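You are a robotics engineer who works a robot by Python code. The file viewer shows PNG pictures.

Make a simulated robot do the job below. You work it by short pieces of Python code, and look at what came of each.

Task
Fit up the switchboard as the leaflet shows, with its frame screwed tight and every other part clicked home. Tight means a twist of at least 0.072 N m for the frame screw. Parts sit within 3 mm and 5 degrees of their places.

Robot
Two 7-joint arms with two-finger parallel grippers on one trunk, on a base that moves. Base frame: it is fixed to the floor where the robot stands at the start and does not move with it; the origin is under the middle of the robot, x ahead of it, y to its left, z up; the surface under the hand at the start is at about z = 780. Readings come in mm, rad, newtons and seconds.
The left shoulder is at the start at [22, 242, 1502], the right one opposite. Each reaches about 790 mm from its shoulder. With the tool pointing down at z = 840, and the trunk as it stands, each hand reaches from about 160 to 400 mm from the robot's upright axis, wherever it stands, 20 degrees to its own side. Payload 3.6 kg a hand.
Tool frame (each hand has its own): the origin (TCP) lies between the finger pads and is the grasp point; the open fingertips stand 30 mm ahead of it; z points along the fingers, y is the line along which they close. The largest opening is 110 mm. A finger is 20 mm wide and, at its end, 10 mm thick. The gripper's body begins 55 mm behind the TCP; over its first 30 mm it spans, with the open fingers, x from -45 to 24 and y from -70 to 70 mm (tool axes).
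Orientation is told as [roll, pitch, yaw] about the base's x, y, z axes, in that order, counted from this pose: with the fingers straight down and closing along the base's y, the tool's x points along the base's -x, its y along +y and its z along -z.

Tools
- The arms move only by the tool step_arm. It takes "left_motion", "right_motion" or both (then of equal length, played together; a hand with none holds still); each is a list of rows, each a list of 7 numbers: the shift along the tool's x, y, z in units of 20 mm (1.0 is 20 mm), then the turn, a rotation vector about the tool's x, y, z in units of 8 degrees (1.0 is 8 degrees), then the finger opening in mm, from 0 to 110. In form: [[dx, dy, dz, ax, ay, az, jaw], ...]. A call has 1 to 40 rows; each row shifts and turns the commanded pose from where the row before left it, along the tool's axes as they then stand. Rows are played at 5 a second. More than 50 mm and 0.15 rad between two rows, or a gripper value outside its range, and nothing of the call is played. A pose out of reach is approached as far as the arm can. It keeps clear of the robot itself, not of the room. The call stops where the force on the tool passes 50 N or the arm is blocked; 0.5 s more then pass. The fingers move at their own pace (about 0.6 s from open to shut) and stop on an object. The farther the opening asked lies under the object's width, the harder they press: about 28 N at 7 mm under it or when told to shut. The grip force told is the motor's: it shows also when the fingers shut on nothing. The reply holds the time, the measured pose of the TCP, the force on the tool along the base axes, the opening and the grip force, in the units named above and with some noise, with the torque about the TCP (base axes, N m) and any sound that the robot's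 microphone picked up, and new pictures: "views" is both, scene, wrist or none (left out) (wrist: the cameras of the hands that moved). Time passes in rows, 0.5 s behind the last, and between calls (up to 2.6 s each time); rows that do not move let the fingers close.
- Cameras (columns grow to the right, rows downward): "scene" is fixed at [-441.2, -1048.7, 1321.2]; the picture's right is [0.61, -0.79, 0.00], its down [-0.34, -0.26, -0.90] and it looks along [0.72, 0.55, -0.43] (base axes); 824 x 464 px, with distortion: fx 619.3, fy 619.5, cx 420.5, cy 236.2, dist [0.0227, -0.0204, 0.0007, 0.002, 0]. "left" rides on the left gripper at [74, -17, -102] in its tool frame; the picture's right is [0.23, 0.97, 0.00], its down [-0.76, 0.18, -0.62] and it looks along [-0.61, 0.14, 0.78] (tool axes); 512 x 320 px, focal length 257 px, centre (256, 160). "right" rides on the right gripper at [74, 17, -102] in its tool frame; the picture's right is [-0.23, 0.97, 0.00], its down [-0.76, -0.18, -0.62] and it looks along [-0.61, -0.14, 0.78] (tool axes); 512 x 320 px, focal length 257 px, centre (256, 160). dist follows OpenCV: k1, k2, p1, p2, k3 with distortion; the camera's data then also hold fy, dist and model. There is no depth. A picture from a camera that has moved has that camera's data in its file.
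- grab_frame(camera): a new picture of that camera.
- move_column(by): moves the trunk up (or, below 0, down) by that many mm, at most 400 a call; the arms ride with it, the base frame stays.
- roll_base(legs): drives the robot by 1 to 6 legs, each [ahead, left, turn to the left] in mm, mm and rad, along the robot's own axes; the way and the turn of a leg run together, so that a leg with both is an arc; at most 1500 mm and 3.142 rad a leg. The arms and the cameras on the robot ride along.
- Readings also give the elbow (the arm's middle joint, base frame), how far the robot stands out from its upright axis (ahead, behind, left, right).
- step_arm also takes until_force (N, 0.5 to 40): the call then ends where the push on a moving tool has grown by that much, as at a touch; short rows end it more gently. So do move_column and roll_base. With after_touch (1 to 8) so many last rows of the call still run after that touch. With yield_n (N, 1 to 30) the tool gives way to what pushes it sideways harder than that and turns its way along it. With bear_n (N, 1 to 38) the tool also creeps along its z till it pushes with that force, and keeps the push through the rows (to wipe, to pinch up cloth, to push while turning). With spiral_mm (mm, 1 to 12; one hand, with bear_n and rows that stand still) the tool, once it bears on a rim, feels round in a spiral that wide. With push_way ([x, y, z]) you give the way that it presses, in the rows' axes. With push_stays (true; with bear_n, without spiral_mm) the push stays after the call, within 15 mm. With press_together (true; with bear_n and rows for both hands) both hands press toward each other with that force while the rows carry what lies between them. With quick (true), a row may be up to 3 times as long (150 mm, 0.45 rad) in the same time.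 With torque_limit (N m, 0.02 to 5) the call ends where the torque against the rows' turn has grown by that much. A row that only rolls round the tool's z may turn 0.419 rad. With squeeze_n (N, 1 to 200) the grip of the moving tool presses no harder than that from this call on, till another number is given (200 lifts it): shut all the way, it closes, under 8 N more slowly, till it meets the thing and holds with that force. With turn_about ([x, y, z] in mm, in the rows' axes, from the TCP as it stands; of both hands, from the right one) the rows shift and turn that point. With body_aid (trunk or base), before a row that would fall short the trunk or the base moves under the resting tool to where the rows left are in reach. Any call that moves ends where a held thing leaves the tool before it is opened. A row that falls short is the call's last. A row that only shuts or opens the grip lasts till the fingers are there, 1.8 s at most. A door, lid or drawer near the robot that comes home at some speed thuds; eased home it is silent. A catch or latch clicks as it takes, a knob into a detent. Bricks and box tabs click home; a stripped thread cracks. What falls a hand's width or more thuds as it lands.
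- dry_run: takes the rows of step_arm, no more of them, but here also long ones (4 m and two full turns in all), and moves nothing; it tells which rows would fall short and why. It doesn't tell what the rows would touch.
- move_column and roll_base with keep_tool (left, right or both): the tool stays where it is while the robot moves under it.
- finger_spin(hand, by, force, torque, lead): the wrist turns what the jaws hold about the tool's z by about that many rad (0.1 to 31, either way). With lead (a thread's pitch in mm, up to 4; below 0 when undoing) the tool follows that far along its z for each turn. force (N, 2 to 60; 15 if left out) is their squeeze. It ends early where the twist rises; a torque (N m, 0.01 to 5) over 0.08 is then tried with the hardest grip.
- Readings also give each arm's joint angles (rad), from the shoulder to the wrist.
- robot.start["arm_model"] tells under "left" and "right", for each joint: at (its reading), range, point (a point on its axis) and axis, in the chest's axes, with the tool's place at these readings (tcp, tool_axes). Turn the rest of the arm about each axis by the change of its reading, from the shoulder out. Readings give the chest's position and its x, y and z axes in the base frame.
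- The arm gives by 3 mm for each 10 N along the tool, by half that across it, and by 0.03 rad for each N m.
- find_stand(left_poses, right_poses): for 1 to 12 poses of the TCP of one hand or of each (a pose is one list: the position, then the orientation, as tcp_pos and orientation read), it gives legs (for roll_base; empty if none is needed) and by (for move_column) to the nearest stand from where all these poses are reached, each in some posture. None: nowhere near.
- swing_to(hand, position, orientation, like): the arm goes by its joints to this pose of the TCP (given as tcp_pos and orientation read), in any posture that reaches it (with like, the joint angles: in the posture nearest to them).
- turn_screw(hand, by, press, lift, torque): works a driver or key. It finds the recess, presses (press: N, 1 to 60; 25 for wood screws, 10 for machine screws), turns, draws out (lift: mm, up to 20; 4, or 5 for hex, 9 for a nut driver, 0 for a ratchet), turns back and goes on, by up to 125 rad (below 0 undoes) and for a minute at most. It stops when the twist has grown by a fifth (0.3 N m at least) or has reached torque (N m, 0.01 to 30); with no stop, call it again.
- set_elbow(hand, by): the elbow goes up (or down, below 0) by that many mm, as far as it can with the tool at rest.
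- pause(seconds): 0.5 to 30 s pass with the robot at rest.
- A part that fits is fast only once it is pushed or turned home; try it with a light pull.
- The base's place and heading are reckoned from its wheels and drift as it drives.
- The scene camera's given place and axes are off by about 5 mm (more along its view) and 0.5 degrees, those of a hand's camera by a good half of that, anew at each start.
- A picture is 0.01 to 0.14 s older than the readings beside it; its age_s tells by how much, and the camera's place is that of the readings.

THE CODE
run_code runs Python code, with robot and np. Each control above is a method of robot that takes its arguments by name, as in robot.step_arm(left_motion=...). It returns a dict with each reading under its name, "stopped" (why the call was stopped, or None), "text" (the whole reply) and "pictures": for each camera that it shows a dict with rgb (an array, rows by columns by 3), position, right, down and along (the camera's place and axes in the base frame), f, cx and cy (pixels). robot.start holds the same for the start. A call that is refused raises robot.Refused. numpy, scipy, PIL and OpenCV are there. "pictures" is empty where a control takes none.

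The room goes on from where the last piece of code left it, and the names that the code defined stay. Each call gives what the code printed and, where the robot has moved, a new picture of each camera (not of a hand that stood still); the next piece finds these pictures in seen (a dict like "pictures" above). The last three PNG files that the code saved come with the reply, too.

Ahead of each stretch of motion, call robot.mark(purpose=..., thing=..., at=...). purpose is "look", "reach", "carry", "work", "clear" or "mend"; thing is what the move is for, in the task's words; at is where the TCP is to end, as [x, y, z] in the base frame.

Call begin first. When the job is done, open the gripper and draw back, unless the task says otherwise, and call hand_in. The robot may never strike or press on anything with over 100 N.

Request:
begin()

```text
The code runs in /workdir/runs/start0.
time_s: 0.0
left_tcp_pos: [393.4, 119.7, 1025.7]
left_orientation: [0.0, 0.0, -0.001]
left_ft_force: [0.1, 0.7, -0.8]
left_wrist_torque: [-0.02, 0.0, -0.02]
left_grip_width: 110.1
left_grip_force: 0.1
left_joint angles: [0.223, -0.099, -0.276, 1.47, 0.688, -2.11, 1.009]
left_elbow: [116.5, 203.3, 1206.3]
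right_tcp_pos: [356.3, -206.9, 1003.5]
right_orientation: [-0.001, -0.001, 0.0]
right_ft_force: [-1.2, 0.6, -0.4]
right_wrist_torque: [0.02, -0.03, -0.01]
right_grip_width: 110.0
right_grip_force: 0.0
right_joint angles: [0.764, 0.696, -1.48, 1.623, 1.302, -1.41, 1.435]
right_elbow: [201.7, -418.8, 1317.0]
trunk travel left (down, up): [-616.0, 147.0]
robot x, y, heading: [-0.0, 3.3, 0.004]
stands out: [452.0, 270.0, 300.0, 488.0]
chest position: [1.2, 0.9, 1502.0]
chest axes: [[1.0, 0.0, -0.0057], [0.0, 1.0, 0.0001], [0.0057, -0.0001, 1.0]]
at 0 s; pictures: scene, right, left
```

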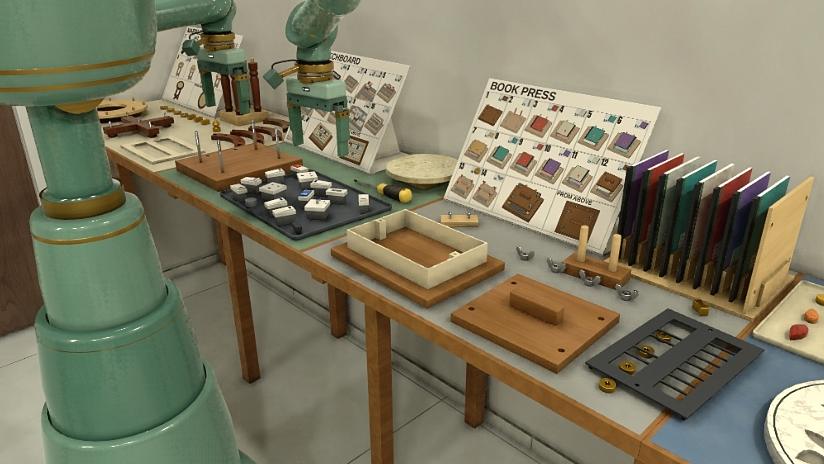

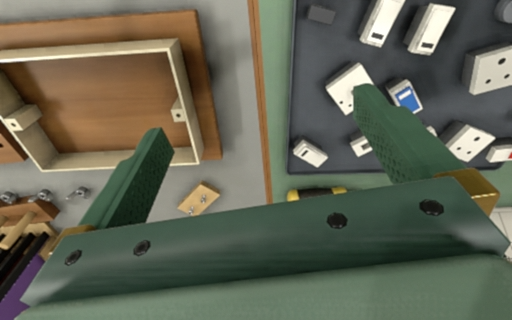

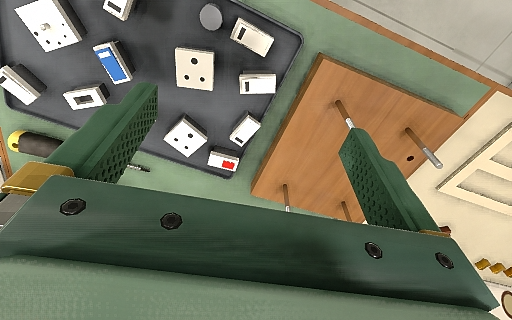

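```python
from PIL import Image
import cv2, json
st=robot.start
print(st.keys())
print(st['text'])
for k,p in st['pictures'].items():
    print(k,{a:(b if a!='rgb' else b.shape) for a,b in p.items()})
print(st['arm_model'])
def save(img,name,box=None,s=1):
    im=Image.fromarray(np.asarray(img).astype(np.uint8))
    if box: im=im.crop(box)
    if s!=1: im=im.resize((int(im.width*s),int(im.height*s)),Image.LANCZOS)
    im.save(name)
sc=st['pictures']['scene']['rgb']
save(sc,'a.png',(150,0,500,260),4)
save(sc,'b.png',(270,40,430,190),7)
save(sc,'c.png',(80,20,330,210),5)
```

```text
dict_keys(['stopped', 'text', 'time_s', 'left_tcp_pos', 'left_orientation', 'left_ft_force', 'left_wrist_torque', 'left_grip_width', 'left_grip_force', 'left_joint angles', 'left_elbow', 'right_tcp_pos', 'right_orientation', 'right_ft_force', 'right_wrist_torque', 'right_grip_width', 'right_grip_force', 'right_joint angles', 'right_elbow', 'trunk travel left (down, up)', 'robot x, y, heading', 'stands out', 'chest position', 'chest axes', 'pictures', 'arm_model'])
time_s: 0.0
left_tcp_pos: [393.4, 119.7, 1025.7]
left_orientation: [0.0, 0.0, -0.001]
left_ft_force: [0.1, 0.7, -0.8]
left_wrist_torque: [-0.02, 0.0, -0.02]
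left_grip_width: 110.1
left_grip_force: 0.1
left_joint angles: [0.223, -0.099, -0.276, 1.47, 0.688, -2.11, 1.009]
left_elbow: [116.5, 203.3, 1206.3]
right_tcp_pos: [356.3, -206.9, 1003.5]
right_orientation: [-0.001, -0.001, 0.0]
right_ft_force: [-1.2, 0.6, -0.4]
right_wrist_torque: [0.02, -0.03, -0.01]
right_grip_width: 110.0
right_grip_force: 0.0
right_joint angles: [0.764, 0.696, -1.48, 1.623, 1.302, -1.41, 1.435]
right_elbow: [201.7, -418.8, 1317.0]
trunk travel left (down, up): [-616.0, 147.0]
robot x, y, heading: [-0.0, 3.3, 0.004]
stands out: [452.0, 270.0, 300.0, 488.0]
chest position: [1.2, 0.9, 1502.0]
chest axes: [[1.0, 0.0, -0.0057], [0.0, 1.0, 0.0001], [0.0057, -0.0001, 1.0]]
scene {'position': array([ -441.2, -1048.7,  1321.2]), 'right': array([ 0.6087, -0.7934,  0.    ]), 'down': array([-0.3412, -0.2617, -0.9028]), 'along': array([ 0.7163,  0.5495, -0.43  ]), 'f': 619.3, 'cx': 420.5, 'cy': 236.2, 'fy': 619.5, 'dist': array([ 0.0227, -0.0204,  0.0007,  0.002 ,  0.    ]), 'model': 'radial', 'age_s': 0.049, 'rgb': (464, 824, 3)}
right {'position': array([ 282.7, -191.3, 1107.7]), 'right': array([ 2.264e-01,  9.740e-01, -8.000e-04]), 'down': array([ 0.7618, -0.1765,  0.6233]), 'along': array([ 0.607 , -0.1417, -0.782 ]), 'f': 257.1, 'cx': 256.0, 'cy': 160.0, 'age_s': 0.029, 'rgb': (320, 512, 3)}
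left {'position': array([ 320.5,  102.2, 1128.6]), 'right': array([-2.273e-01,  9.738e-01,  7.000e-04]), 'down': array([0.762 , 0.1774, 0.6228]), 'along': array([ 0.6063,  0.1421, -0.7824]), 'f': 257.1, 'cx': 256.0, 'cy': 160.0, 'age_s': 0.031, 'rgb': (320, 512, 3)}
{'left': {'at': [0.2227, -0.09931, -0.27594, 1.46957, 0.68766, -2.1094, 1.0088], 'range': [[-1.15192, 2.96706], [-0.40143, 2.56563], [-2.56563, 2.56563], [0.03491, 2.51327], [-2.86234, 2.86234], [-2.86234, 2.86234], [-3.00197, 3.00197]], 'point': [[19.5, 173.8, 0.2], [19.5, 241.9, 0.2], [40.1, 232.6, -90.6], [115.4, 203.0, -295.6], [206.5, 175.1, -311.5], [392.6, 120.3, -284.1], [392.9, 120.3, -339.1]], 'axis': [[0.0, -1.0, 0.0001], [0.9752, 0.0, 0.2212], [-0.2201, 0.0992, 0.9704], [-0.2869, -0.9574, 0.0328], [-0.9498, 0.2798, -0.1399], [-0.7356, -0.4614, 0.496], [-0.0057, 0.0, 1.0]], 'slides': [False, False, False, False, False, False, False], 'tcp': [393.6, 120.3, -474.1], 'tool_axes': [[-1.0, 0.0, -0.0057], [0.0, 1.0, 0.0], [0.0057, 0.0, -1.0]]}, 'right': {'at': [0.76498, 0.69604, -1.48074, 1.62403, 1.30271, -1.40953, 1.43414], 'range': [[-1.15192, 2.96706], [-0.40143, 2.56563], [-2.56563, 2.56563], [0.03491, 2.51327], [-2.86234, 2.86234], [-2.86234, 2.86234], [-3.00197, 3.00197]], 'point': [[19.5, -173.5, 0.3], [19.5, -241.6, 0.3], [69.3, -301.6, -51.5], [200.2, -419.4, -184.0], [260.5, -363.4, -234.6], [354.2, -207.3, -306.8], [354.5, -207.3, -361.8]], 'axis': [[0.0, -1.0, 0.0001], [-0.7211, -0.0001, -0.6928], [0.5316, -0.6413, -0.5533], [0.6782, -0.069, 0.7316], [0.4784, 0.7972, -0.3683], [0.8606, -0.1179, -0.4954], [0.0055, -0.0004, -1.0]], 'slides': [False, False, False, False, False, False, False], 'tcp': [355.3, -207.3, -496.8], 'tool_axes': [[-1.0, -0.0002, -0.0055], [-0.0002, 1.0, -0.0004], [0.0055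, -0.0004, -1.0]]}}
at 0 s; pictures: a.png, b.png, c.png
```

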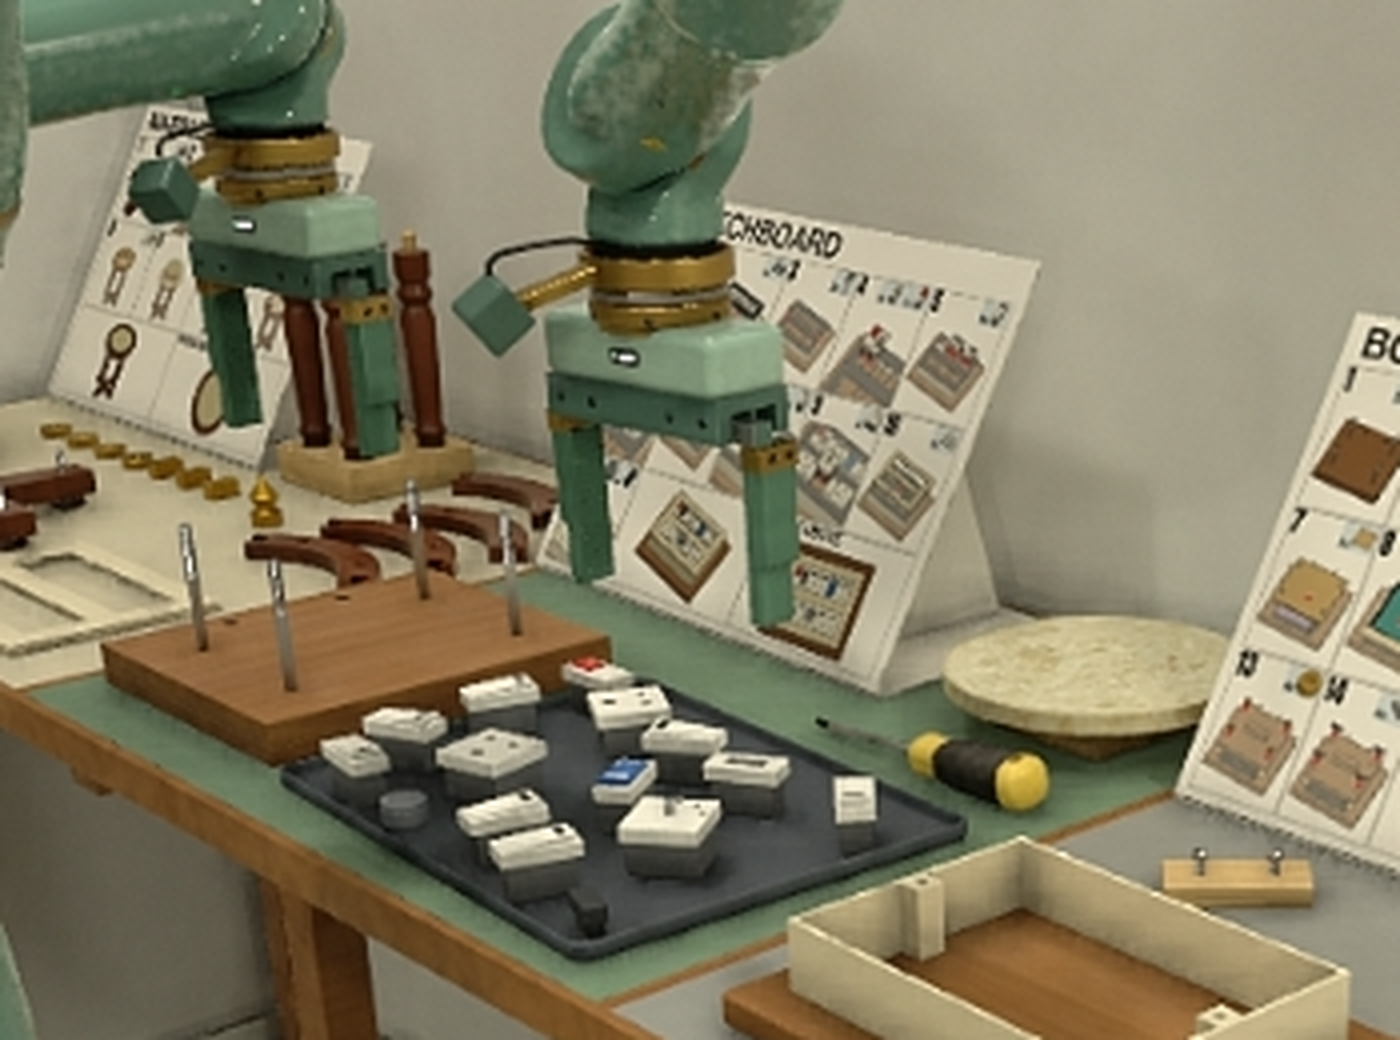

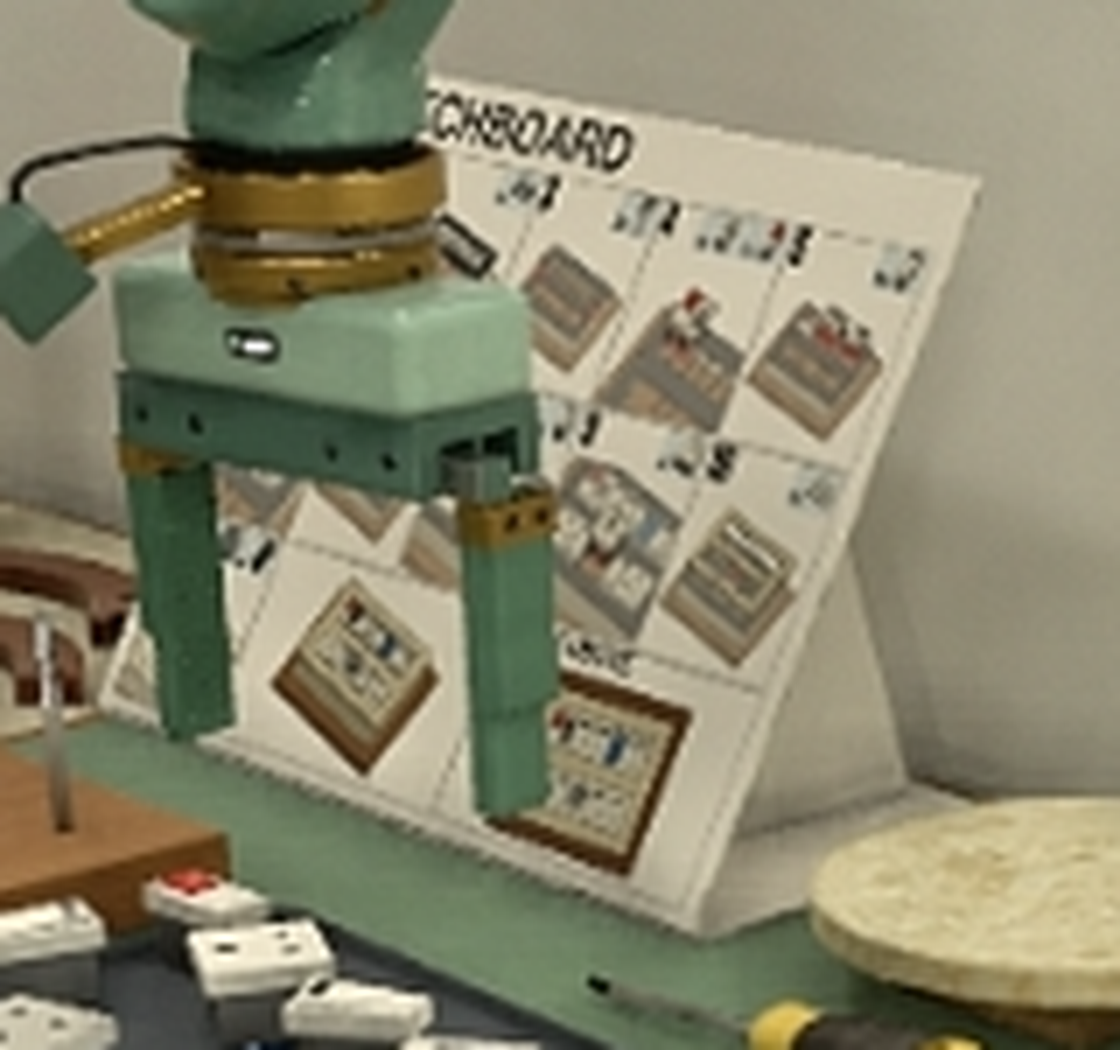

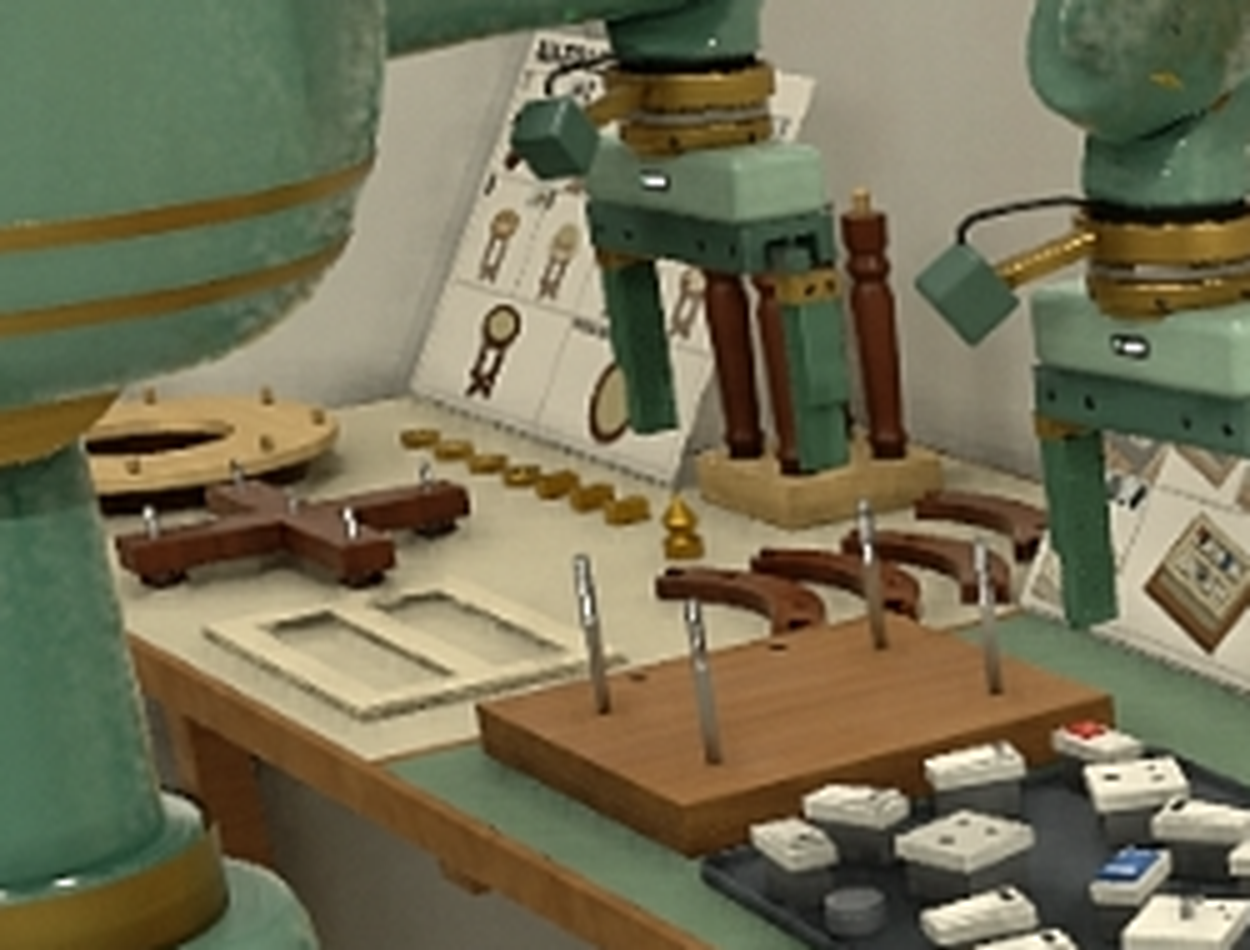

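```python
from scipy.spatial.transform import Rotation as Rot
R0=np.diag([-1.,1.,-1.])
def ori2R(o): return Rot.from_euler('xyz',o).as_matrix()@R0
def R2ori(R): return Rot.from_matrix(R@R0.T).as_euler('xyz')
def ray(p,u,v):
    fy=p.get('fy',p['f'])
    if 'dist' in p:
        K=np.array([[p['f'],0,p['cx']],[0,fy,p['cy']],[0,0,1]])
        x,y=cv2.undistortPoints(np.array([[[u,v]]],float),K,np.array(p['dist'],float))[0,0]
    else: x,y=(u-p['cx'])/p['f'],(v-p['cy'])/fy
    d=np.array(p['along'])+x*np.array(p['right'])+y*np.array(p['down'])
    return np.array(p['position'],float),d/np.linalg.norm(d)
def bp(p,u,v,z):
    o,d=ray(p,u,v); return o+d*(z-o[2])/d[2]
def proj(p,X):
    X=np.atleast_2d(np.array(X,float))-p['position']
    c=np.stack([X@p['right'],X@p['down'],X@p['along']],1)
    x,y=c[:,0]/c[:,2],c[:,1]/c[:,2]
    if 'dist' in p:
        k1,k2,p1,p2,k3=p['dist']; r2=x*x+y*y; g=1+k1*r2+k2*r2**2+k3*r2**3
        x,y=x*g+2*p1*x*y+p2*(r2+2*x*x), y*g+p1*(r2+2*y*y)+2*p2*x*y
    return np.stack([p['cx']+p['f']*x,p['cy']+p.get('fy',p['f'])*y],1)
def tri(*obs):
    A=np.zeros((3,3));b=np.zeros(3);rs=[]
    for p,u,v in obs:
        o,d=ray(p,u,v);M=np.eye(3)-np.outer(d,d);A+=M;b+=M@o;rs.append((o,M))
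    X=np.linalg.solve(A,b)
    return X,[round(float(np.linalg.norm(M@(X-o))),1) for o,M in rs]
np.set_printoptions(precision=1,suppress=True)
S0=st['pictures']['scene'];L0=st['pictures']['left'];Rr0=st['pictures']['right']
for n,(u,v,z) in dict(leafBR=(370,173,780),leafBL=(284,141,780),boardA=(331,254,780),boardB=(426,308,780),boardC=(504,268,780),frameA=(586,364,785),frameB=(686,418,785),frameC=(764,350,785),frameD=(668,308,785),screws=(459,224,780),sd_tip=(355,181,790),sd_end=(410,196,795),plateA=(121,147,780),plateB=(153,163,780),plateC=(204,152,780),plateD=(171,137,780),edge1=(305,251,780),edge2=(640,440,780),tray1=(296,238,785),tray2=(392,206,785),tray3=(220,194,785)).items():
    print(n,bp(S0,u,v,z))
save(sc,'a.png',(320,180,520,320),7)
save(sc,'b.png',(570,290,780,430),6)
save(sc,'c.png',(210,155,420,245),7)
```

```text
leafBR [682.4 -22.1 780. ]
leafBL [737.8 372.  780. ]
boardA [ 293.  -269.2  780. ]
boardB [ 249.4 -530.2  780. ]
boardC [ 446.  -560.9  780. ]
frameA [ 262.8 -800.7  785. ]
frameB [ 236.4 -943.6  785. ]
frameC [ 450.9 -989.4  785. ]
frameD [ 481.4 -843.7  785. ]
screws [ 557.7 -385.2  780. ]
sd_tip [595.7 -50.6 790. ]
sd_end [ 590.4 -227.1  795. ]
plateA [408.7 700.9 780. ]
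plateB [385.4 495.6 780. ]
plateC [527.2 469.7 780. ]
plateD [555.4 677.4 780. ]
edge1 [ 271.5 -220.2  780. ]
edge2 [ 170.1 -910.8  780. ]
tray1 [ 293.7 -170.8  785. ]
tray2 [ 538.1 -216.9  785. ]
tray3 [348.2 150.6 785. ]
at 0 s; pictures: a.png, b.png, c.png
```

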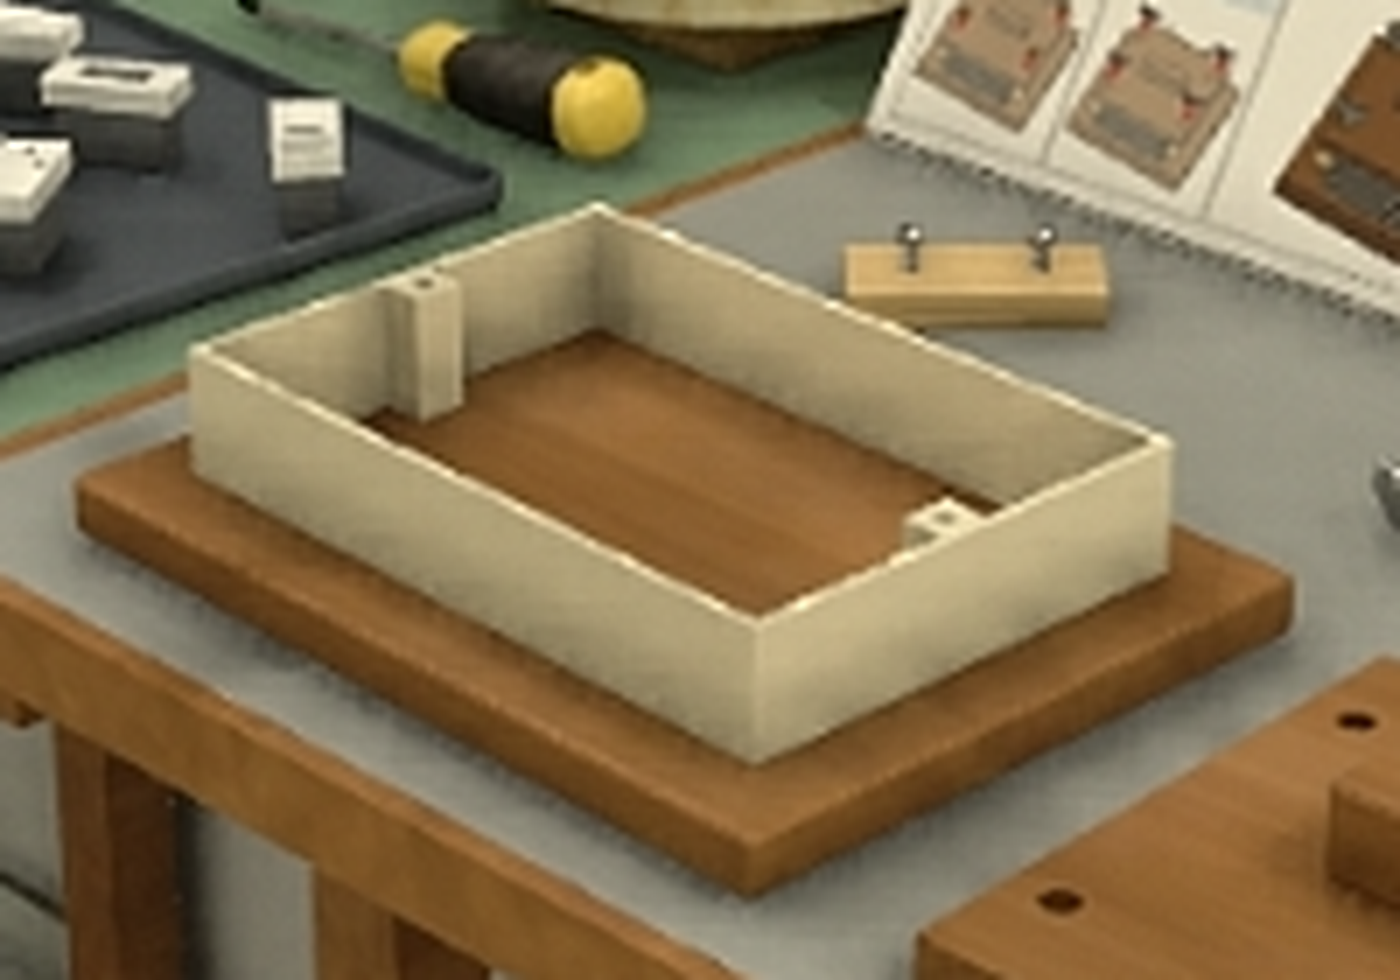

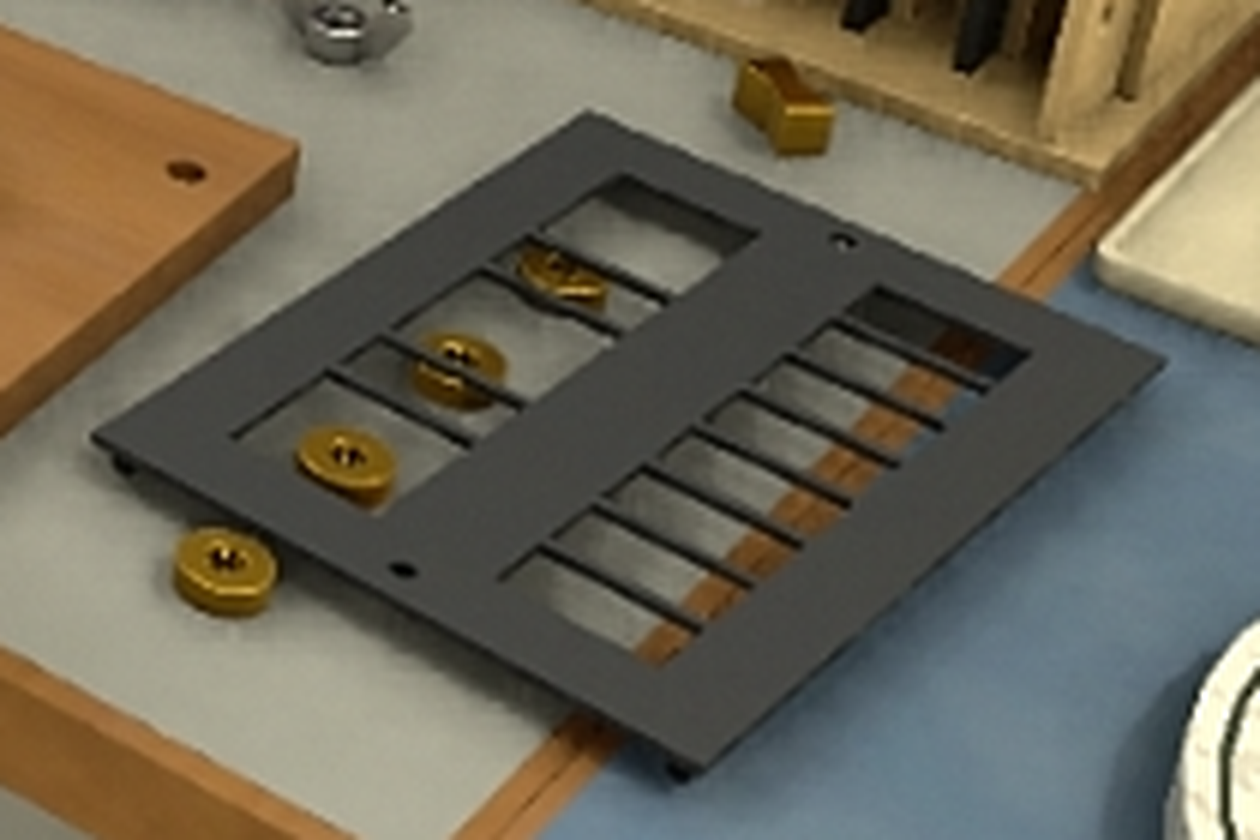

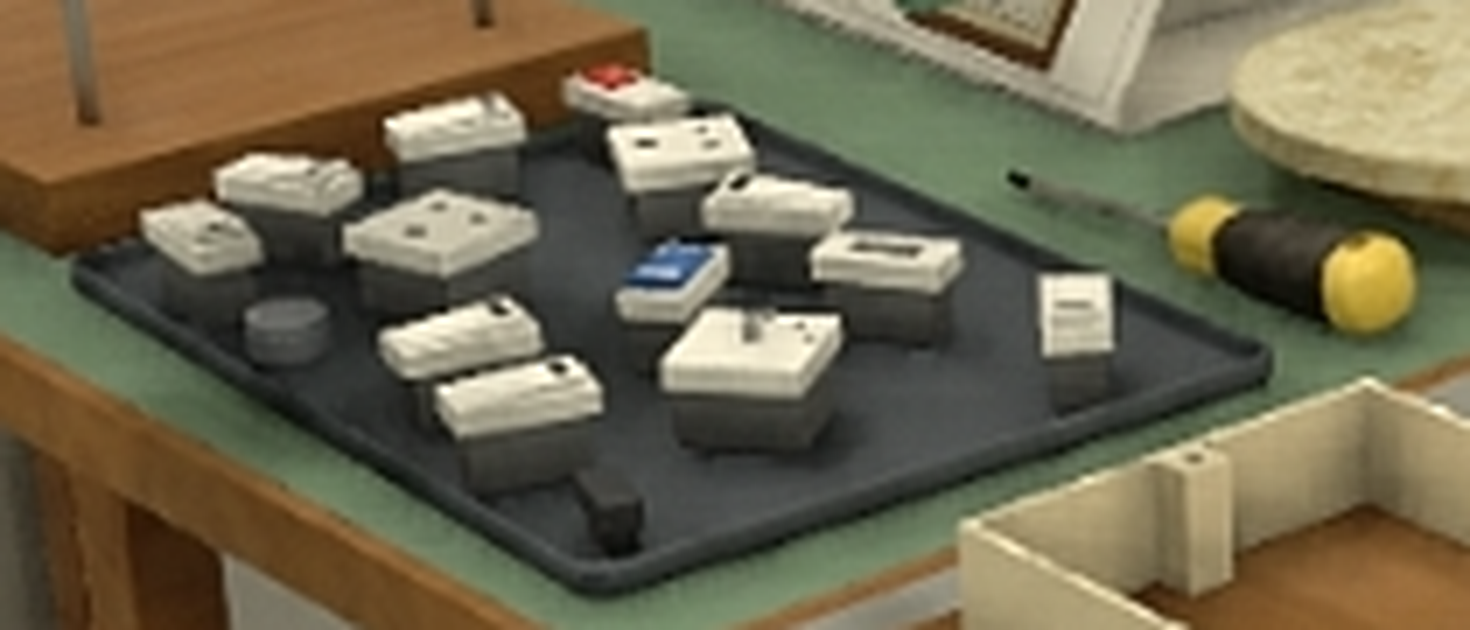

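```python
BR=bp(S0,370,173,780);BL=bp(S0,284,141,780)
e=(BL-BR)/np.linalg.norm(BL-BR)
o,d=ray(S0,410,65.5);t=((BR-o)@e)/(d@e);TR=o+d*t
up=(TR-BR);print('TR',TR,np.linalg.norm(up),np.linalg.norm(BL-BR));up/=np.linalg.norm(up)
nrm=np.cross(up,e);print(e*100,up*100,nrm*100)
LC=(BL+TR)/2;print(LC)
CAM={'left':dict(p=np.array([74,-17,-102.]),right=np.array([.227,.974,0]),down=np.array([-.762,.177,-.623]),along=np.array([-.606,.142,.782])),
     'right':dict(p=np.array([74,17,-102.]),right=np.array([-.227,.974,0]),down=np.array([-.762,-.177,-.623]),along=np.array([-.606,-.142,.782]))}
def vcam(hand,P,R):
    c=CAM[hand];return dict(position=P+R@c['p'],right=R@c['right'],down=R@c['down'],along=R@c['along'],f=257.1,cx=256.,cy=160.)
state=dict(st)
def upd(r):
    global state
    for k,v in r.items():
        if k not in('pictures',): state[k]=v
    return r
def pose(hand): return np.array(state[hand+'_tcp_pos'],float),ori2R(state[hand+'_orientation'])
def RR(yaw=0,pitch=0,roll=0): return ori2R(np.radians([roll,pitch,yaw]))
def rows_from(P,R,poses):
    rows=[]
    for Q,Rq,j in poses:
        dp=R.T@(Q-P);rv=Rot.from_matrix(R.T@Rq).as_rotvec()
        rows.append([*(dp/20),*(rv/np.radians(8)),float(j)]);P,R=Q,Rq
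    return [[float(x) for x in r] for r in rows]
def path(P,R,j,wps,step=40,ang=0.13,blend=25):
    # wps: list of (pos,R or None,jaw or None[,step]); corners are rounded
    pts=[(np.array(P,float),R,j,step)]
    for w in wps:
        pts.append((np.array(w[0],float),pts[-1][1] if w[1] is None else w[1],pts[-1][2] if w[2] is None else w[2],w[3] if len(w)>3 else step))
    out=[]
    for a,b in zip(pts[:-1],pts[1:]):
        rv=Rot.from_matrix(a[1].T@b[1]).as_rotvec()
        n=max(1,int(np.ceil(max(np.linalg.norm(b[0]-a[0])/b[3],np.linalg.norm(rv)/ang)-1e-6)))
        for i in range(1,n+1):
            s=i/n
            out.append([a[0]+(b[0]-a[0])*s,a[1]@Rot.from_rotvec(rv*s).as_matrix(),a[2]+(b[2]-a[2])*s])
    return out
def mkrows(hand,wps,j0=None,**k):
    P,R=pose(hand);j=JAW[hand] if j0 is None else j0
    return rows_from(P,R,path(P,R,j,wps,**k))
JAW={'left':110.,'right':110.}
def brief(r,hands=('left','right')):
    for h in hands:
        print(h,'pos',r[h+'_tcp_pos'],'ori',np.degrees(r[h+'_orientation']),'F',r[h+'_ft_force'],'T',r[h+'_wrist_torque'],'w',r[h+'_grip_width'],'g',r[h+'_grip_force'])
    known=('time_s','left_','right_','trunk travel','robot x','stands out','chest ')
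    ex=[l for l in r['text'].split('\n') if not l.startswith(known)]
    print('t',r['time_s'],'stopped',r['stopped'],ex)
def move(hand,wps,step=40,ang=0.13,views='wrist',j0=None,hold=0,**k):
    rows=mkrows(hand,wps,j0=j0,step=step,ang=ang)
    rows+= [[0,0,0,0,0,0,rows[-1][6]]]*hold
    r=upd(robot.step_arm(**{hand+'_motion':rows},views=views,**k));JAW[hand]=rows[-1][6]
    brief(r,(hand,));return r
def dry(hand,wps,**k):
    r=robot.dry_run(**{hand+'_motion':mkrows(hand,wps,**k)});print(r['text'])
TL=BL+(TR-BR)
for P,R in [(np.array([625,175,965.]),RR(-20,-45)),(np.array([610,170,975.]),RR(-20,-42,-5))]:
    c=vcam('left',P,R);print(c['position'],proj(c,[BL,BR,TR,TL]),(P+R[:,2]*30-BR)@nrm)
```

```text
TR [ 826.2  -42.3 1033.6] 292.2871657188192 397.9373085866435
[13.9 99.   0. ] [49.2 -6.9 86.8] [-85.9  12.1  49.7]
[782.  164.8 906.8]
[502.2 201.6 984.8] [[538.2  -6.1]
 [ 97.6 -52.2]
 [122.8 206.7]
 [416.4 257.4]] 136.5016853635247
[ 490.7  204.8 1002.1] [[549.8  15.4]
 [142.7 -27.3]
 [143.2 206.1]
 [431.2 274. ]] 154.76522028810874
at 0 s; pictures: none, as the robot has not moved
```

```python
mask=np.zeros((320,512),np.uint8)
cv2.fillPoly(mask,[np.array([(0,165),(45,158),(100,108),(140,82),(160,84),(158,115),(120,182),(368,222),(338,155),(352,127),(366,128),(405,170),(445,230),(512,290),(512,320),(0,320)])],1)
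W=np.linalg.norm(BL-BR);H=292
g=np.array([BR+e*a+up*b for a in np.linspace(0,W,21) for b in np.linspace(0,H*0.88,13)])
best=[]
for x in range(560,690,20):
  for y in range(100,240,20):
    for z in range(900,1030,20):
      for pit in range(-75,-25,5):
        for yaw in (-30,-20,-10):
          for roll in (0,10):
            P=np.array([x,y,z],float);R=RR(yaw,pit,roll)
            tips=[P+R@np.array([0,s,30]) for s in(-65,65)]
            if min((t-BR)@nrm for t in tips)<50: continue
            c=vcam('left',P,R)
            if c['position'][2]<940: continue
            uv=proj(c,g);ok=(uv[:,0]>0)&(uv[:,0]<511)&(uv[:,1]>0)&(uv[:,1]<319)
            ok[ok]=mask[uv[ok,1].astype(int),uv[ok,0].astype(int)]==0
            G=uv.reshape(21,13,2);a=np.abs(np.cross(G[1:,:-1]-G[:-1,:-1],G[:-1,1:]-G[:-1,:-1]))
            res=np.sqrt(a/(W/20*H*.88/12))
            sc_=(res*ok.reshape(21,13)[:-1,:-1]).mean()
            best.append((sc_*ok.mean()**2,ok.mean(),res.mean(),x,y,z,yaw,pit,roll))
best.sort(reverse=True)
for b in best[:8]: print(np.round(b,2).tolist())
b=best[0]
dry('left',[(b[3:6],RR(*b[6:9]),110)])
```

```text
[0.59, 0.9, 0.77, 560.0, 200.0, 960.0, -30.0, -50.0, 0.0]
[0.58, 0.91, 0.76, 560.0, 180.0, 1000.0, -30.0, -40.0, 0.0]
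[0.58, 0.91, 0.76, 560.0, 160.0, 1020.0, -30.0, -35.0, 0.0]
[0.58, 0.91, 0.76, 560.0, 200.0, 980.0, -30.0, -45.0, 0.0]
[0.58, 0.89, 0.77, 560.0, 140.0, 980.0, -30.0, -40.0, 10.0]
[0.58, 0.89, 0.79, 560.0, 140.0, 960.0, -30.0, -45.0, 10.0]
[0.57, 0.89, 0.78, 560.0, 180.0, 980.0, -30.0, -45.0, 0.0]
[0.57, 0.92, 0.74, 560.0, 200.0, 1000.0, -30.0, -40.0, 0.0]
every row is in reach
at 0 s; pictures: scene
```

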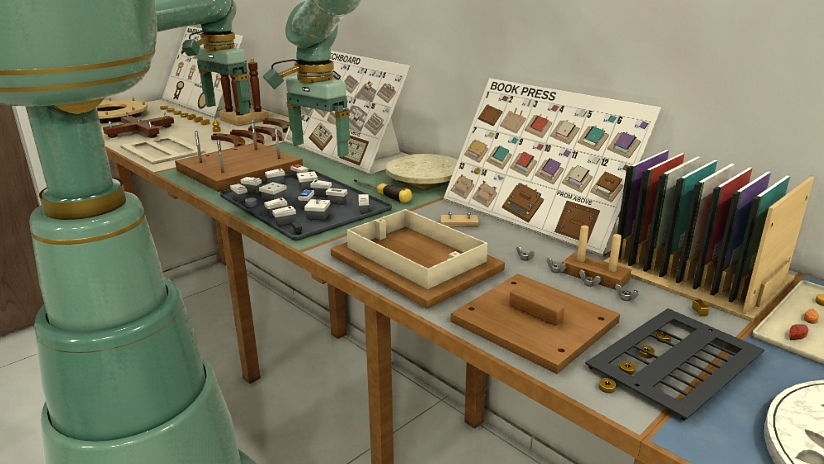

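```python
robot.mark(purpose='look',thing='leaflet',at=[570,175,1000])
r=move('left',[((570,175,1000),RR(-28,-40),110)])
L1=r['pictures']['left']
def rect(p,O,ex,ey,w,h,s,interp=cv2.INTER_CUBIC,img=None):
    # picture of the plane patch O+ex*a+ey*b, s px per mm
    a,b=np.meshgrid((np.arange(int(w*s))+.5)/s,(np.arange(int(h*s))+.5)/s)
    X=np.array(O)+a.reshape(-1,1)*np.array(ex)+b.reshape(-1,1)*np.array(ey)
    uv=proj(p,X).astype(np.float32).reshape(a.shape+(2,))
    return cv2.remap(np.asarray(p['rgb'] if img is None else img),uv[...,0],uv[...,1],interp)
def avg(cam,n=6):
    ps=[robot.grab_frame(camera=cam)['pictures'][cam] for i in range(n)]
    p=dict(ps[-1]);p['rgb']=np.mean([q['rgb'].astype(float) for q in ps],0).round().astype(np.uint8)
    for k in('position','right','down','along'): p[k]=np.mean([q[k] for q in ps],0)
    return p
L1=avg('left')
save(rect(L1,TL+e*20+up*10,-e,-up,440,320,3.3),'a.png')
```

```text
left pos [569.3, 173.8, 999.3] ori [  0.2 -40.  -27.9] F [0.7, 0.8, 0.2] T [0.03, 0.03, 0.0] w 110.1 g 0.0
t 2.0 stopped None ["left joints allow a turn about the tool's z of: [5.934, -3.142]"]
at 2 s; pictures: scene, left, a.png
```

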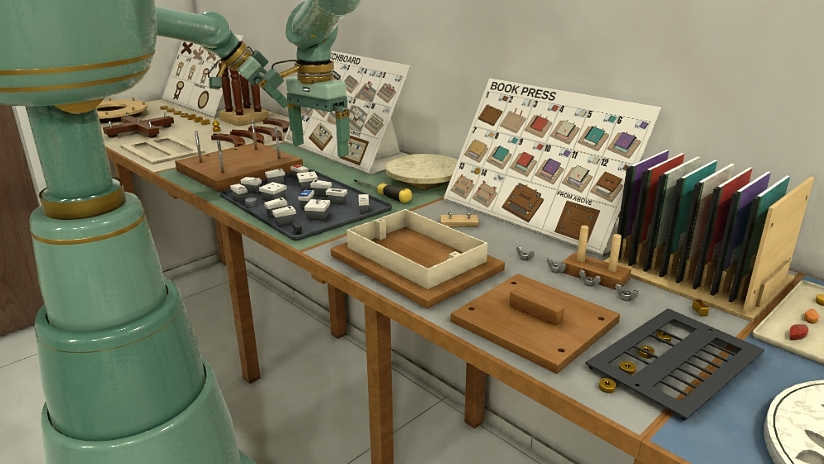

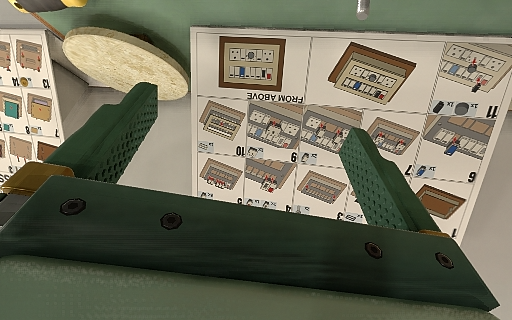

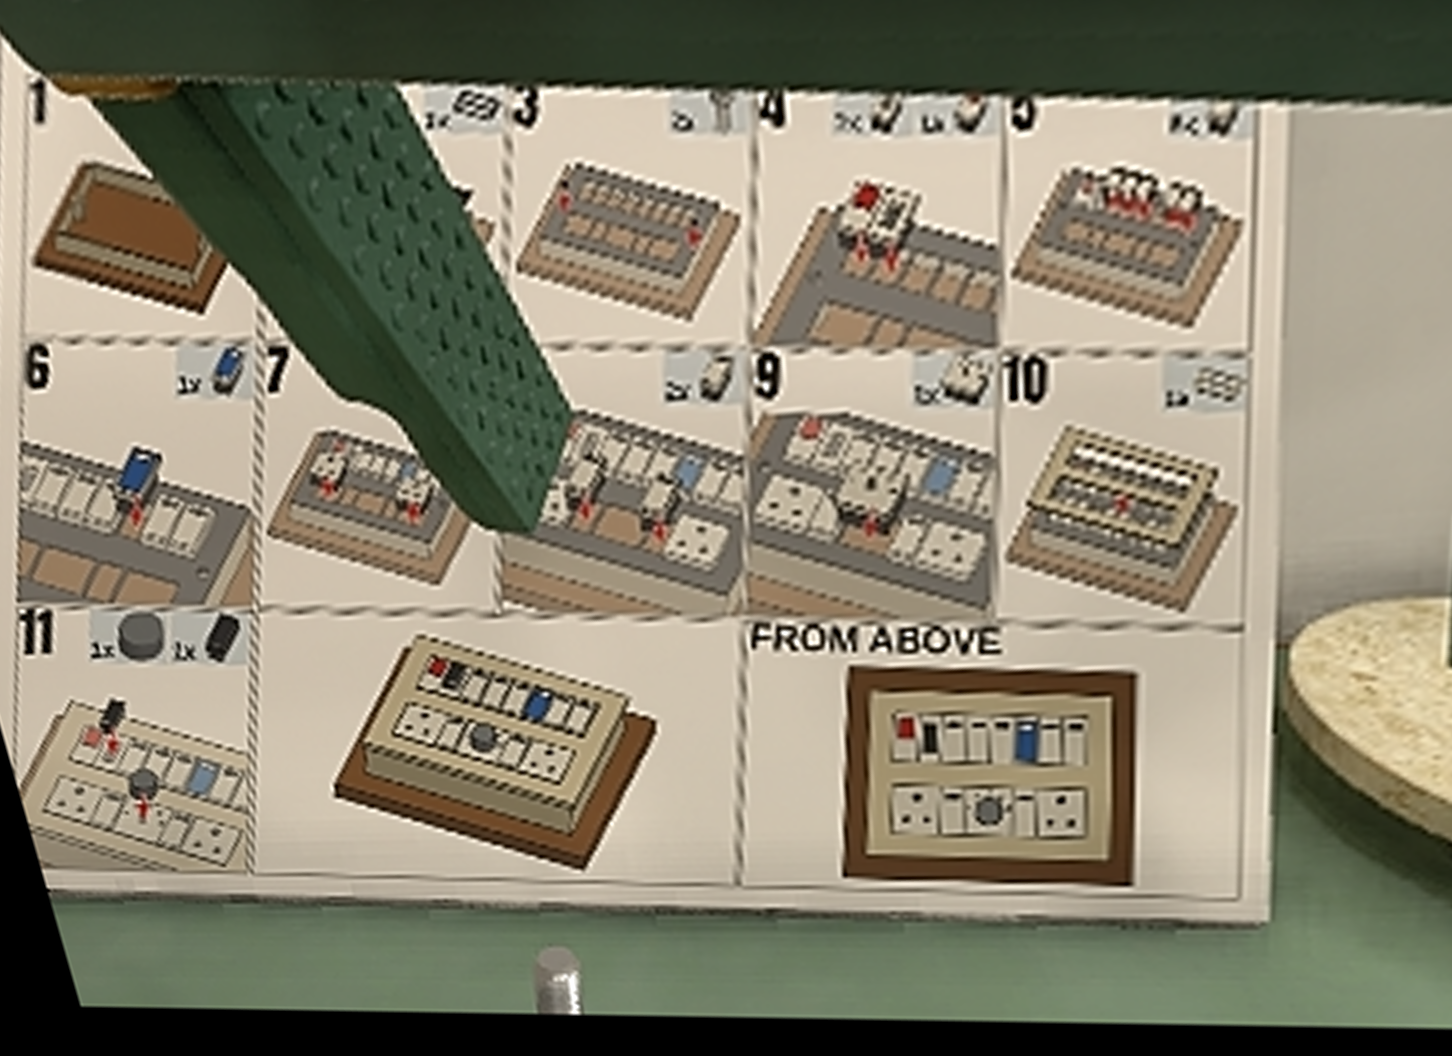

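```python
O=TL+e*20+up*10
def panel(p,x,y,w,h,s): return rect(p,O-e*x/3.3-up*y/3.3,-e,-up,w/3.3,h/3.3,s,cv2.INTER_LANCZOS4)
save(panel(L1,820,640,340,260,12),'a.png')
save(panel(L1,0,600,700,290,7),'b.png')
save(panel(L1,490,90,770,530,6),'c.png')
```

```text
at 2 s; pictures: a.png, b.png, c.png
```

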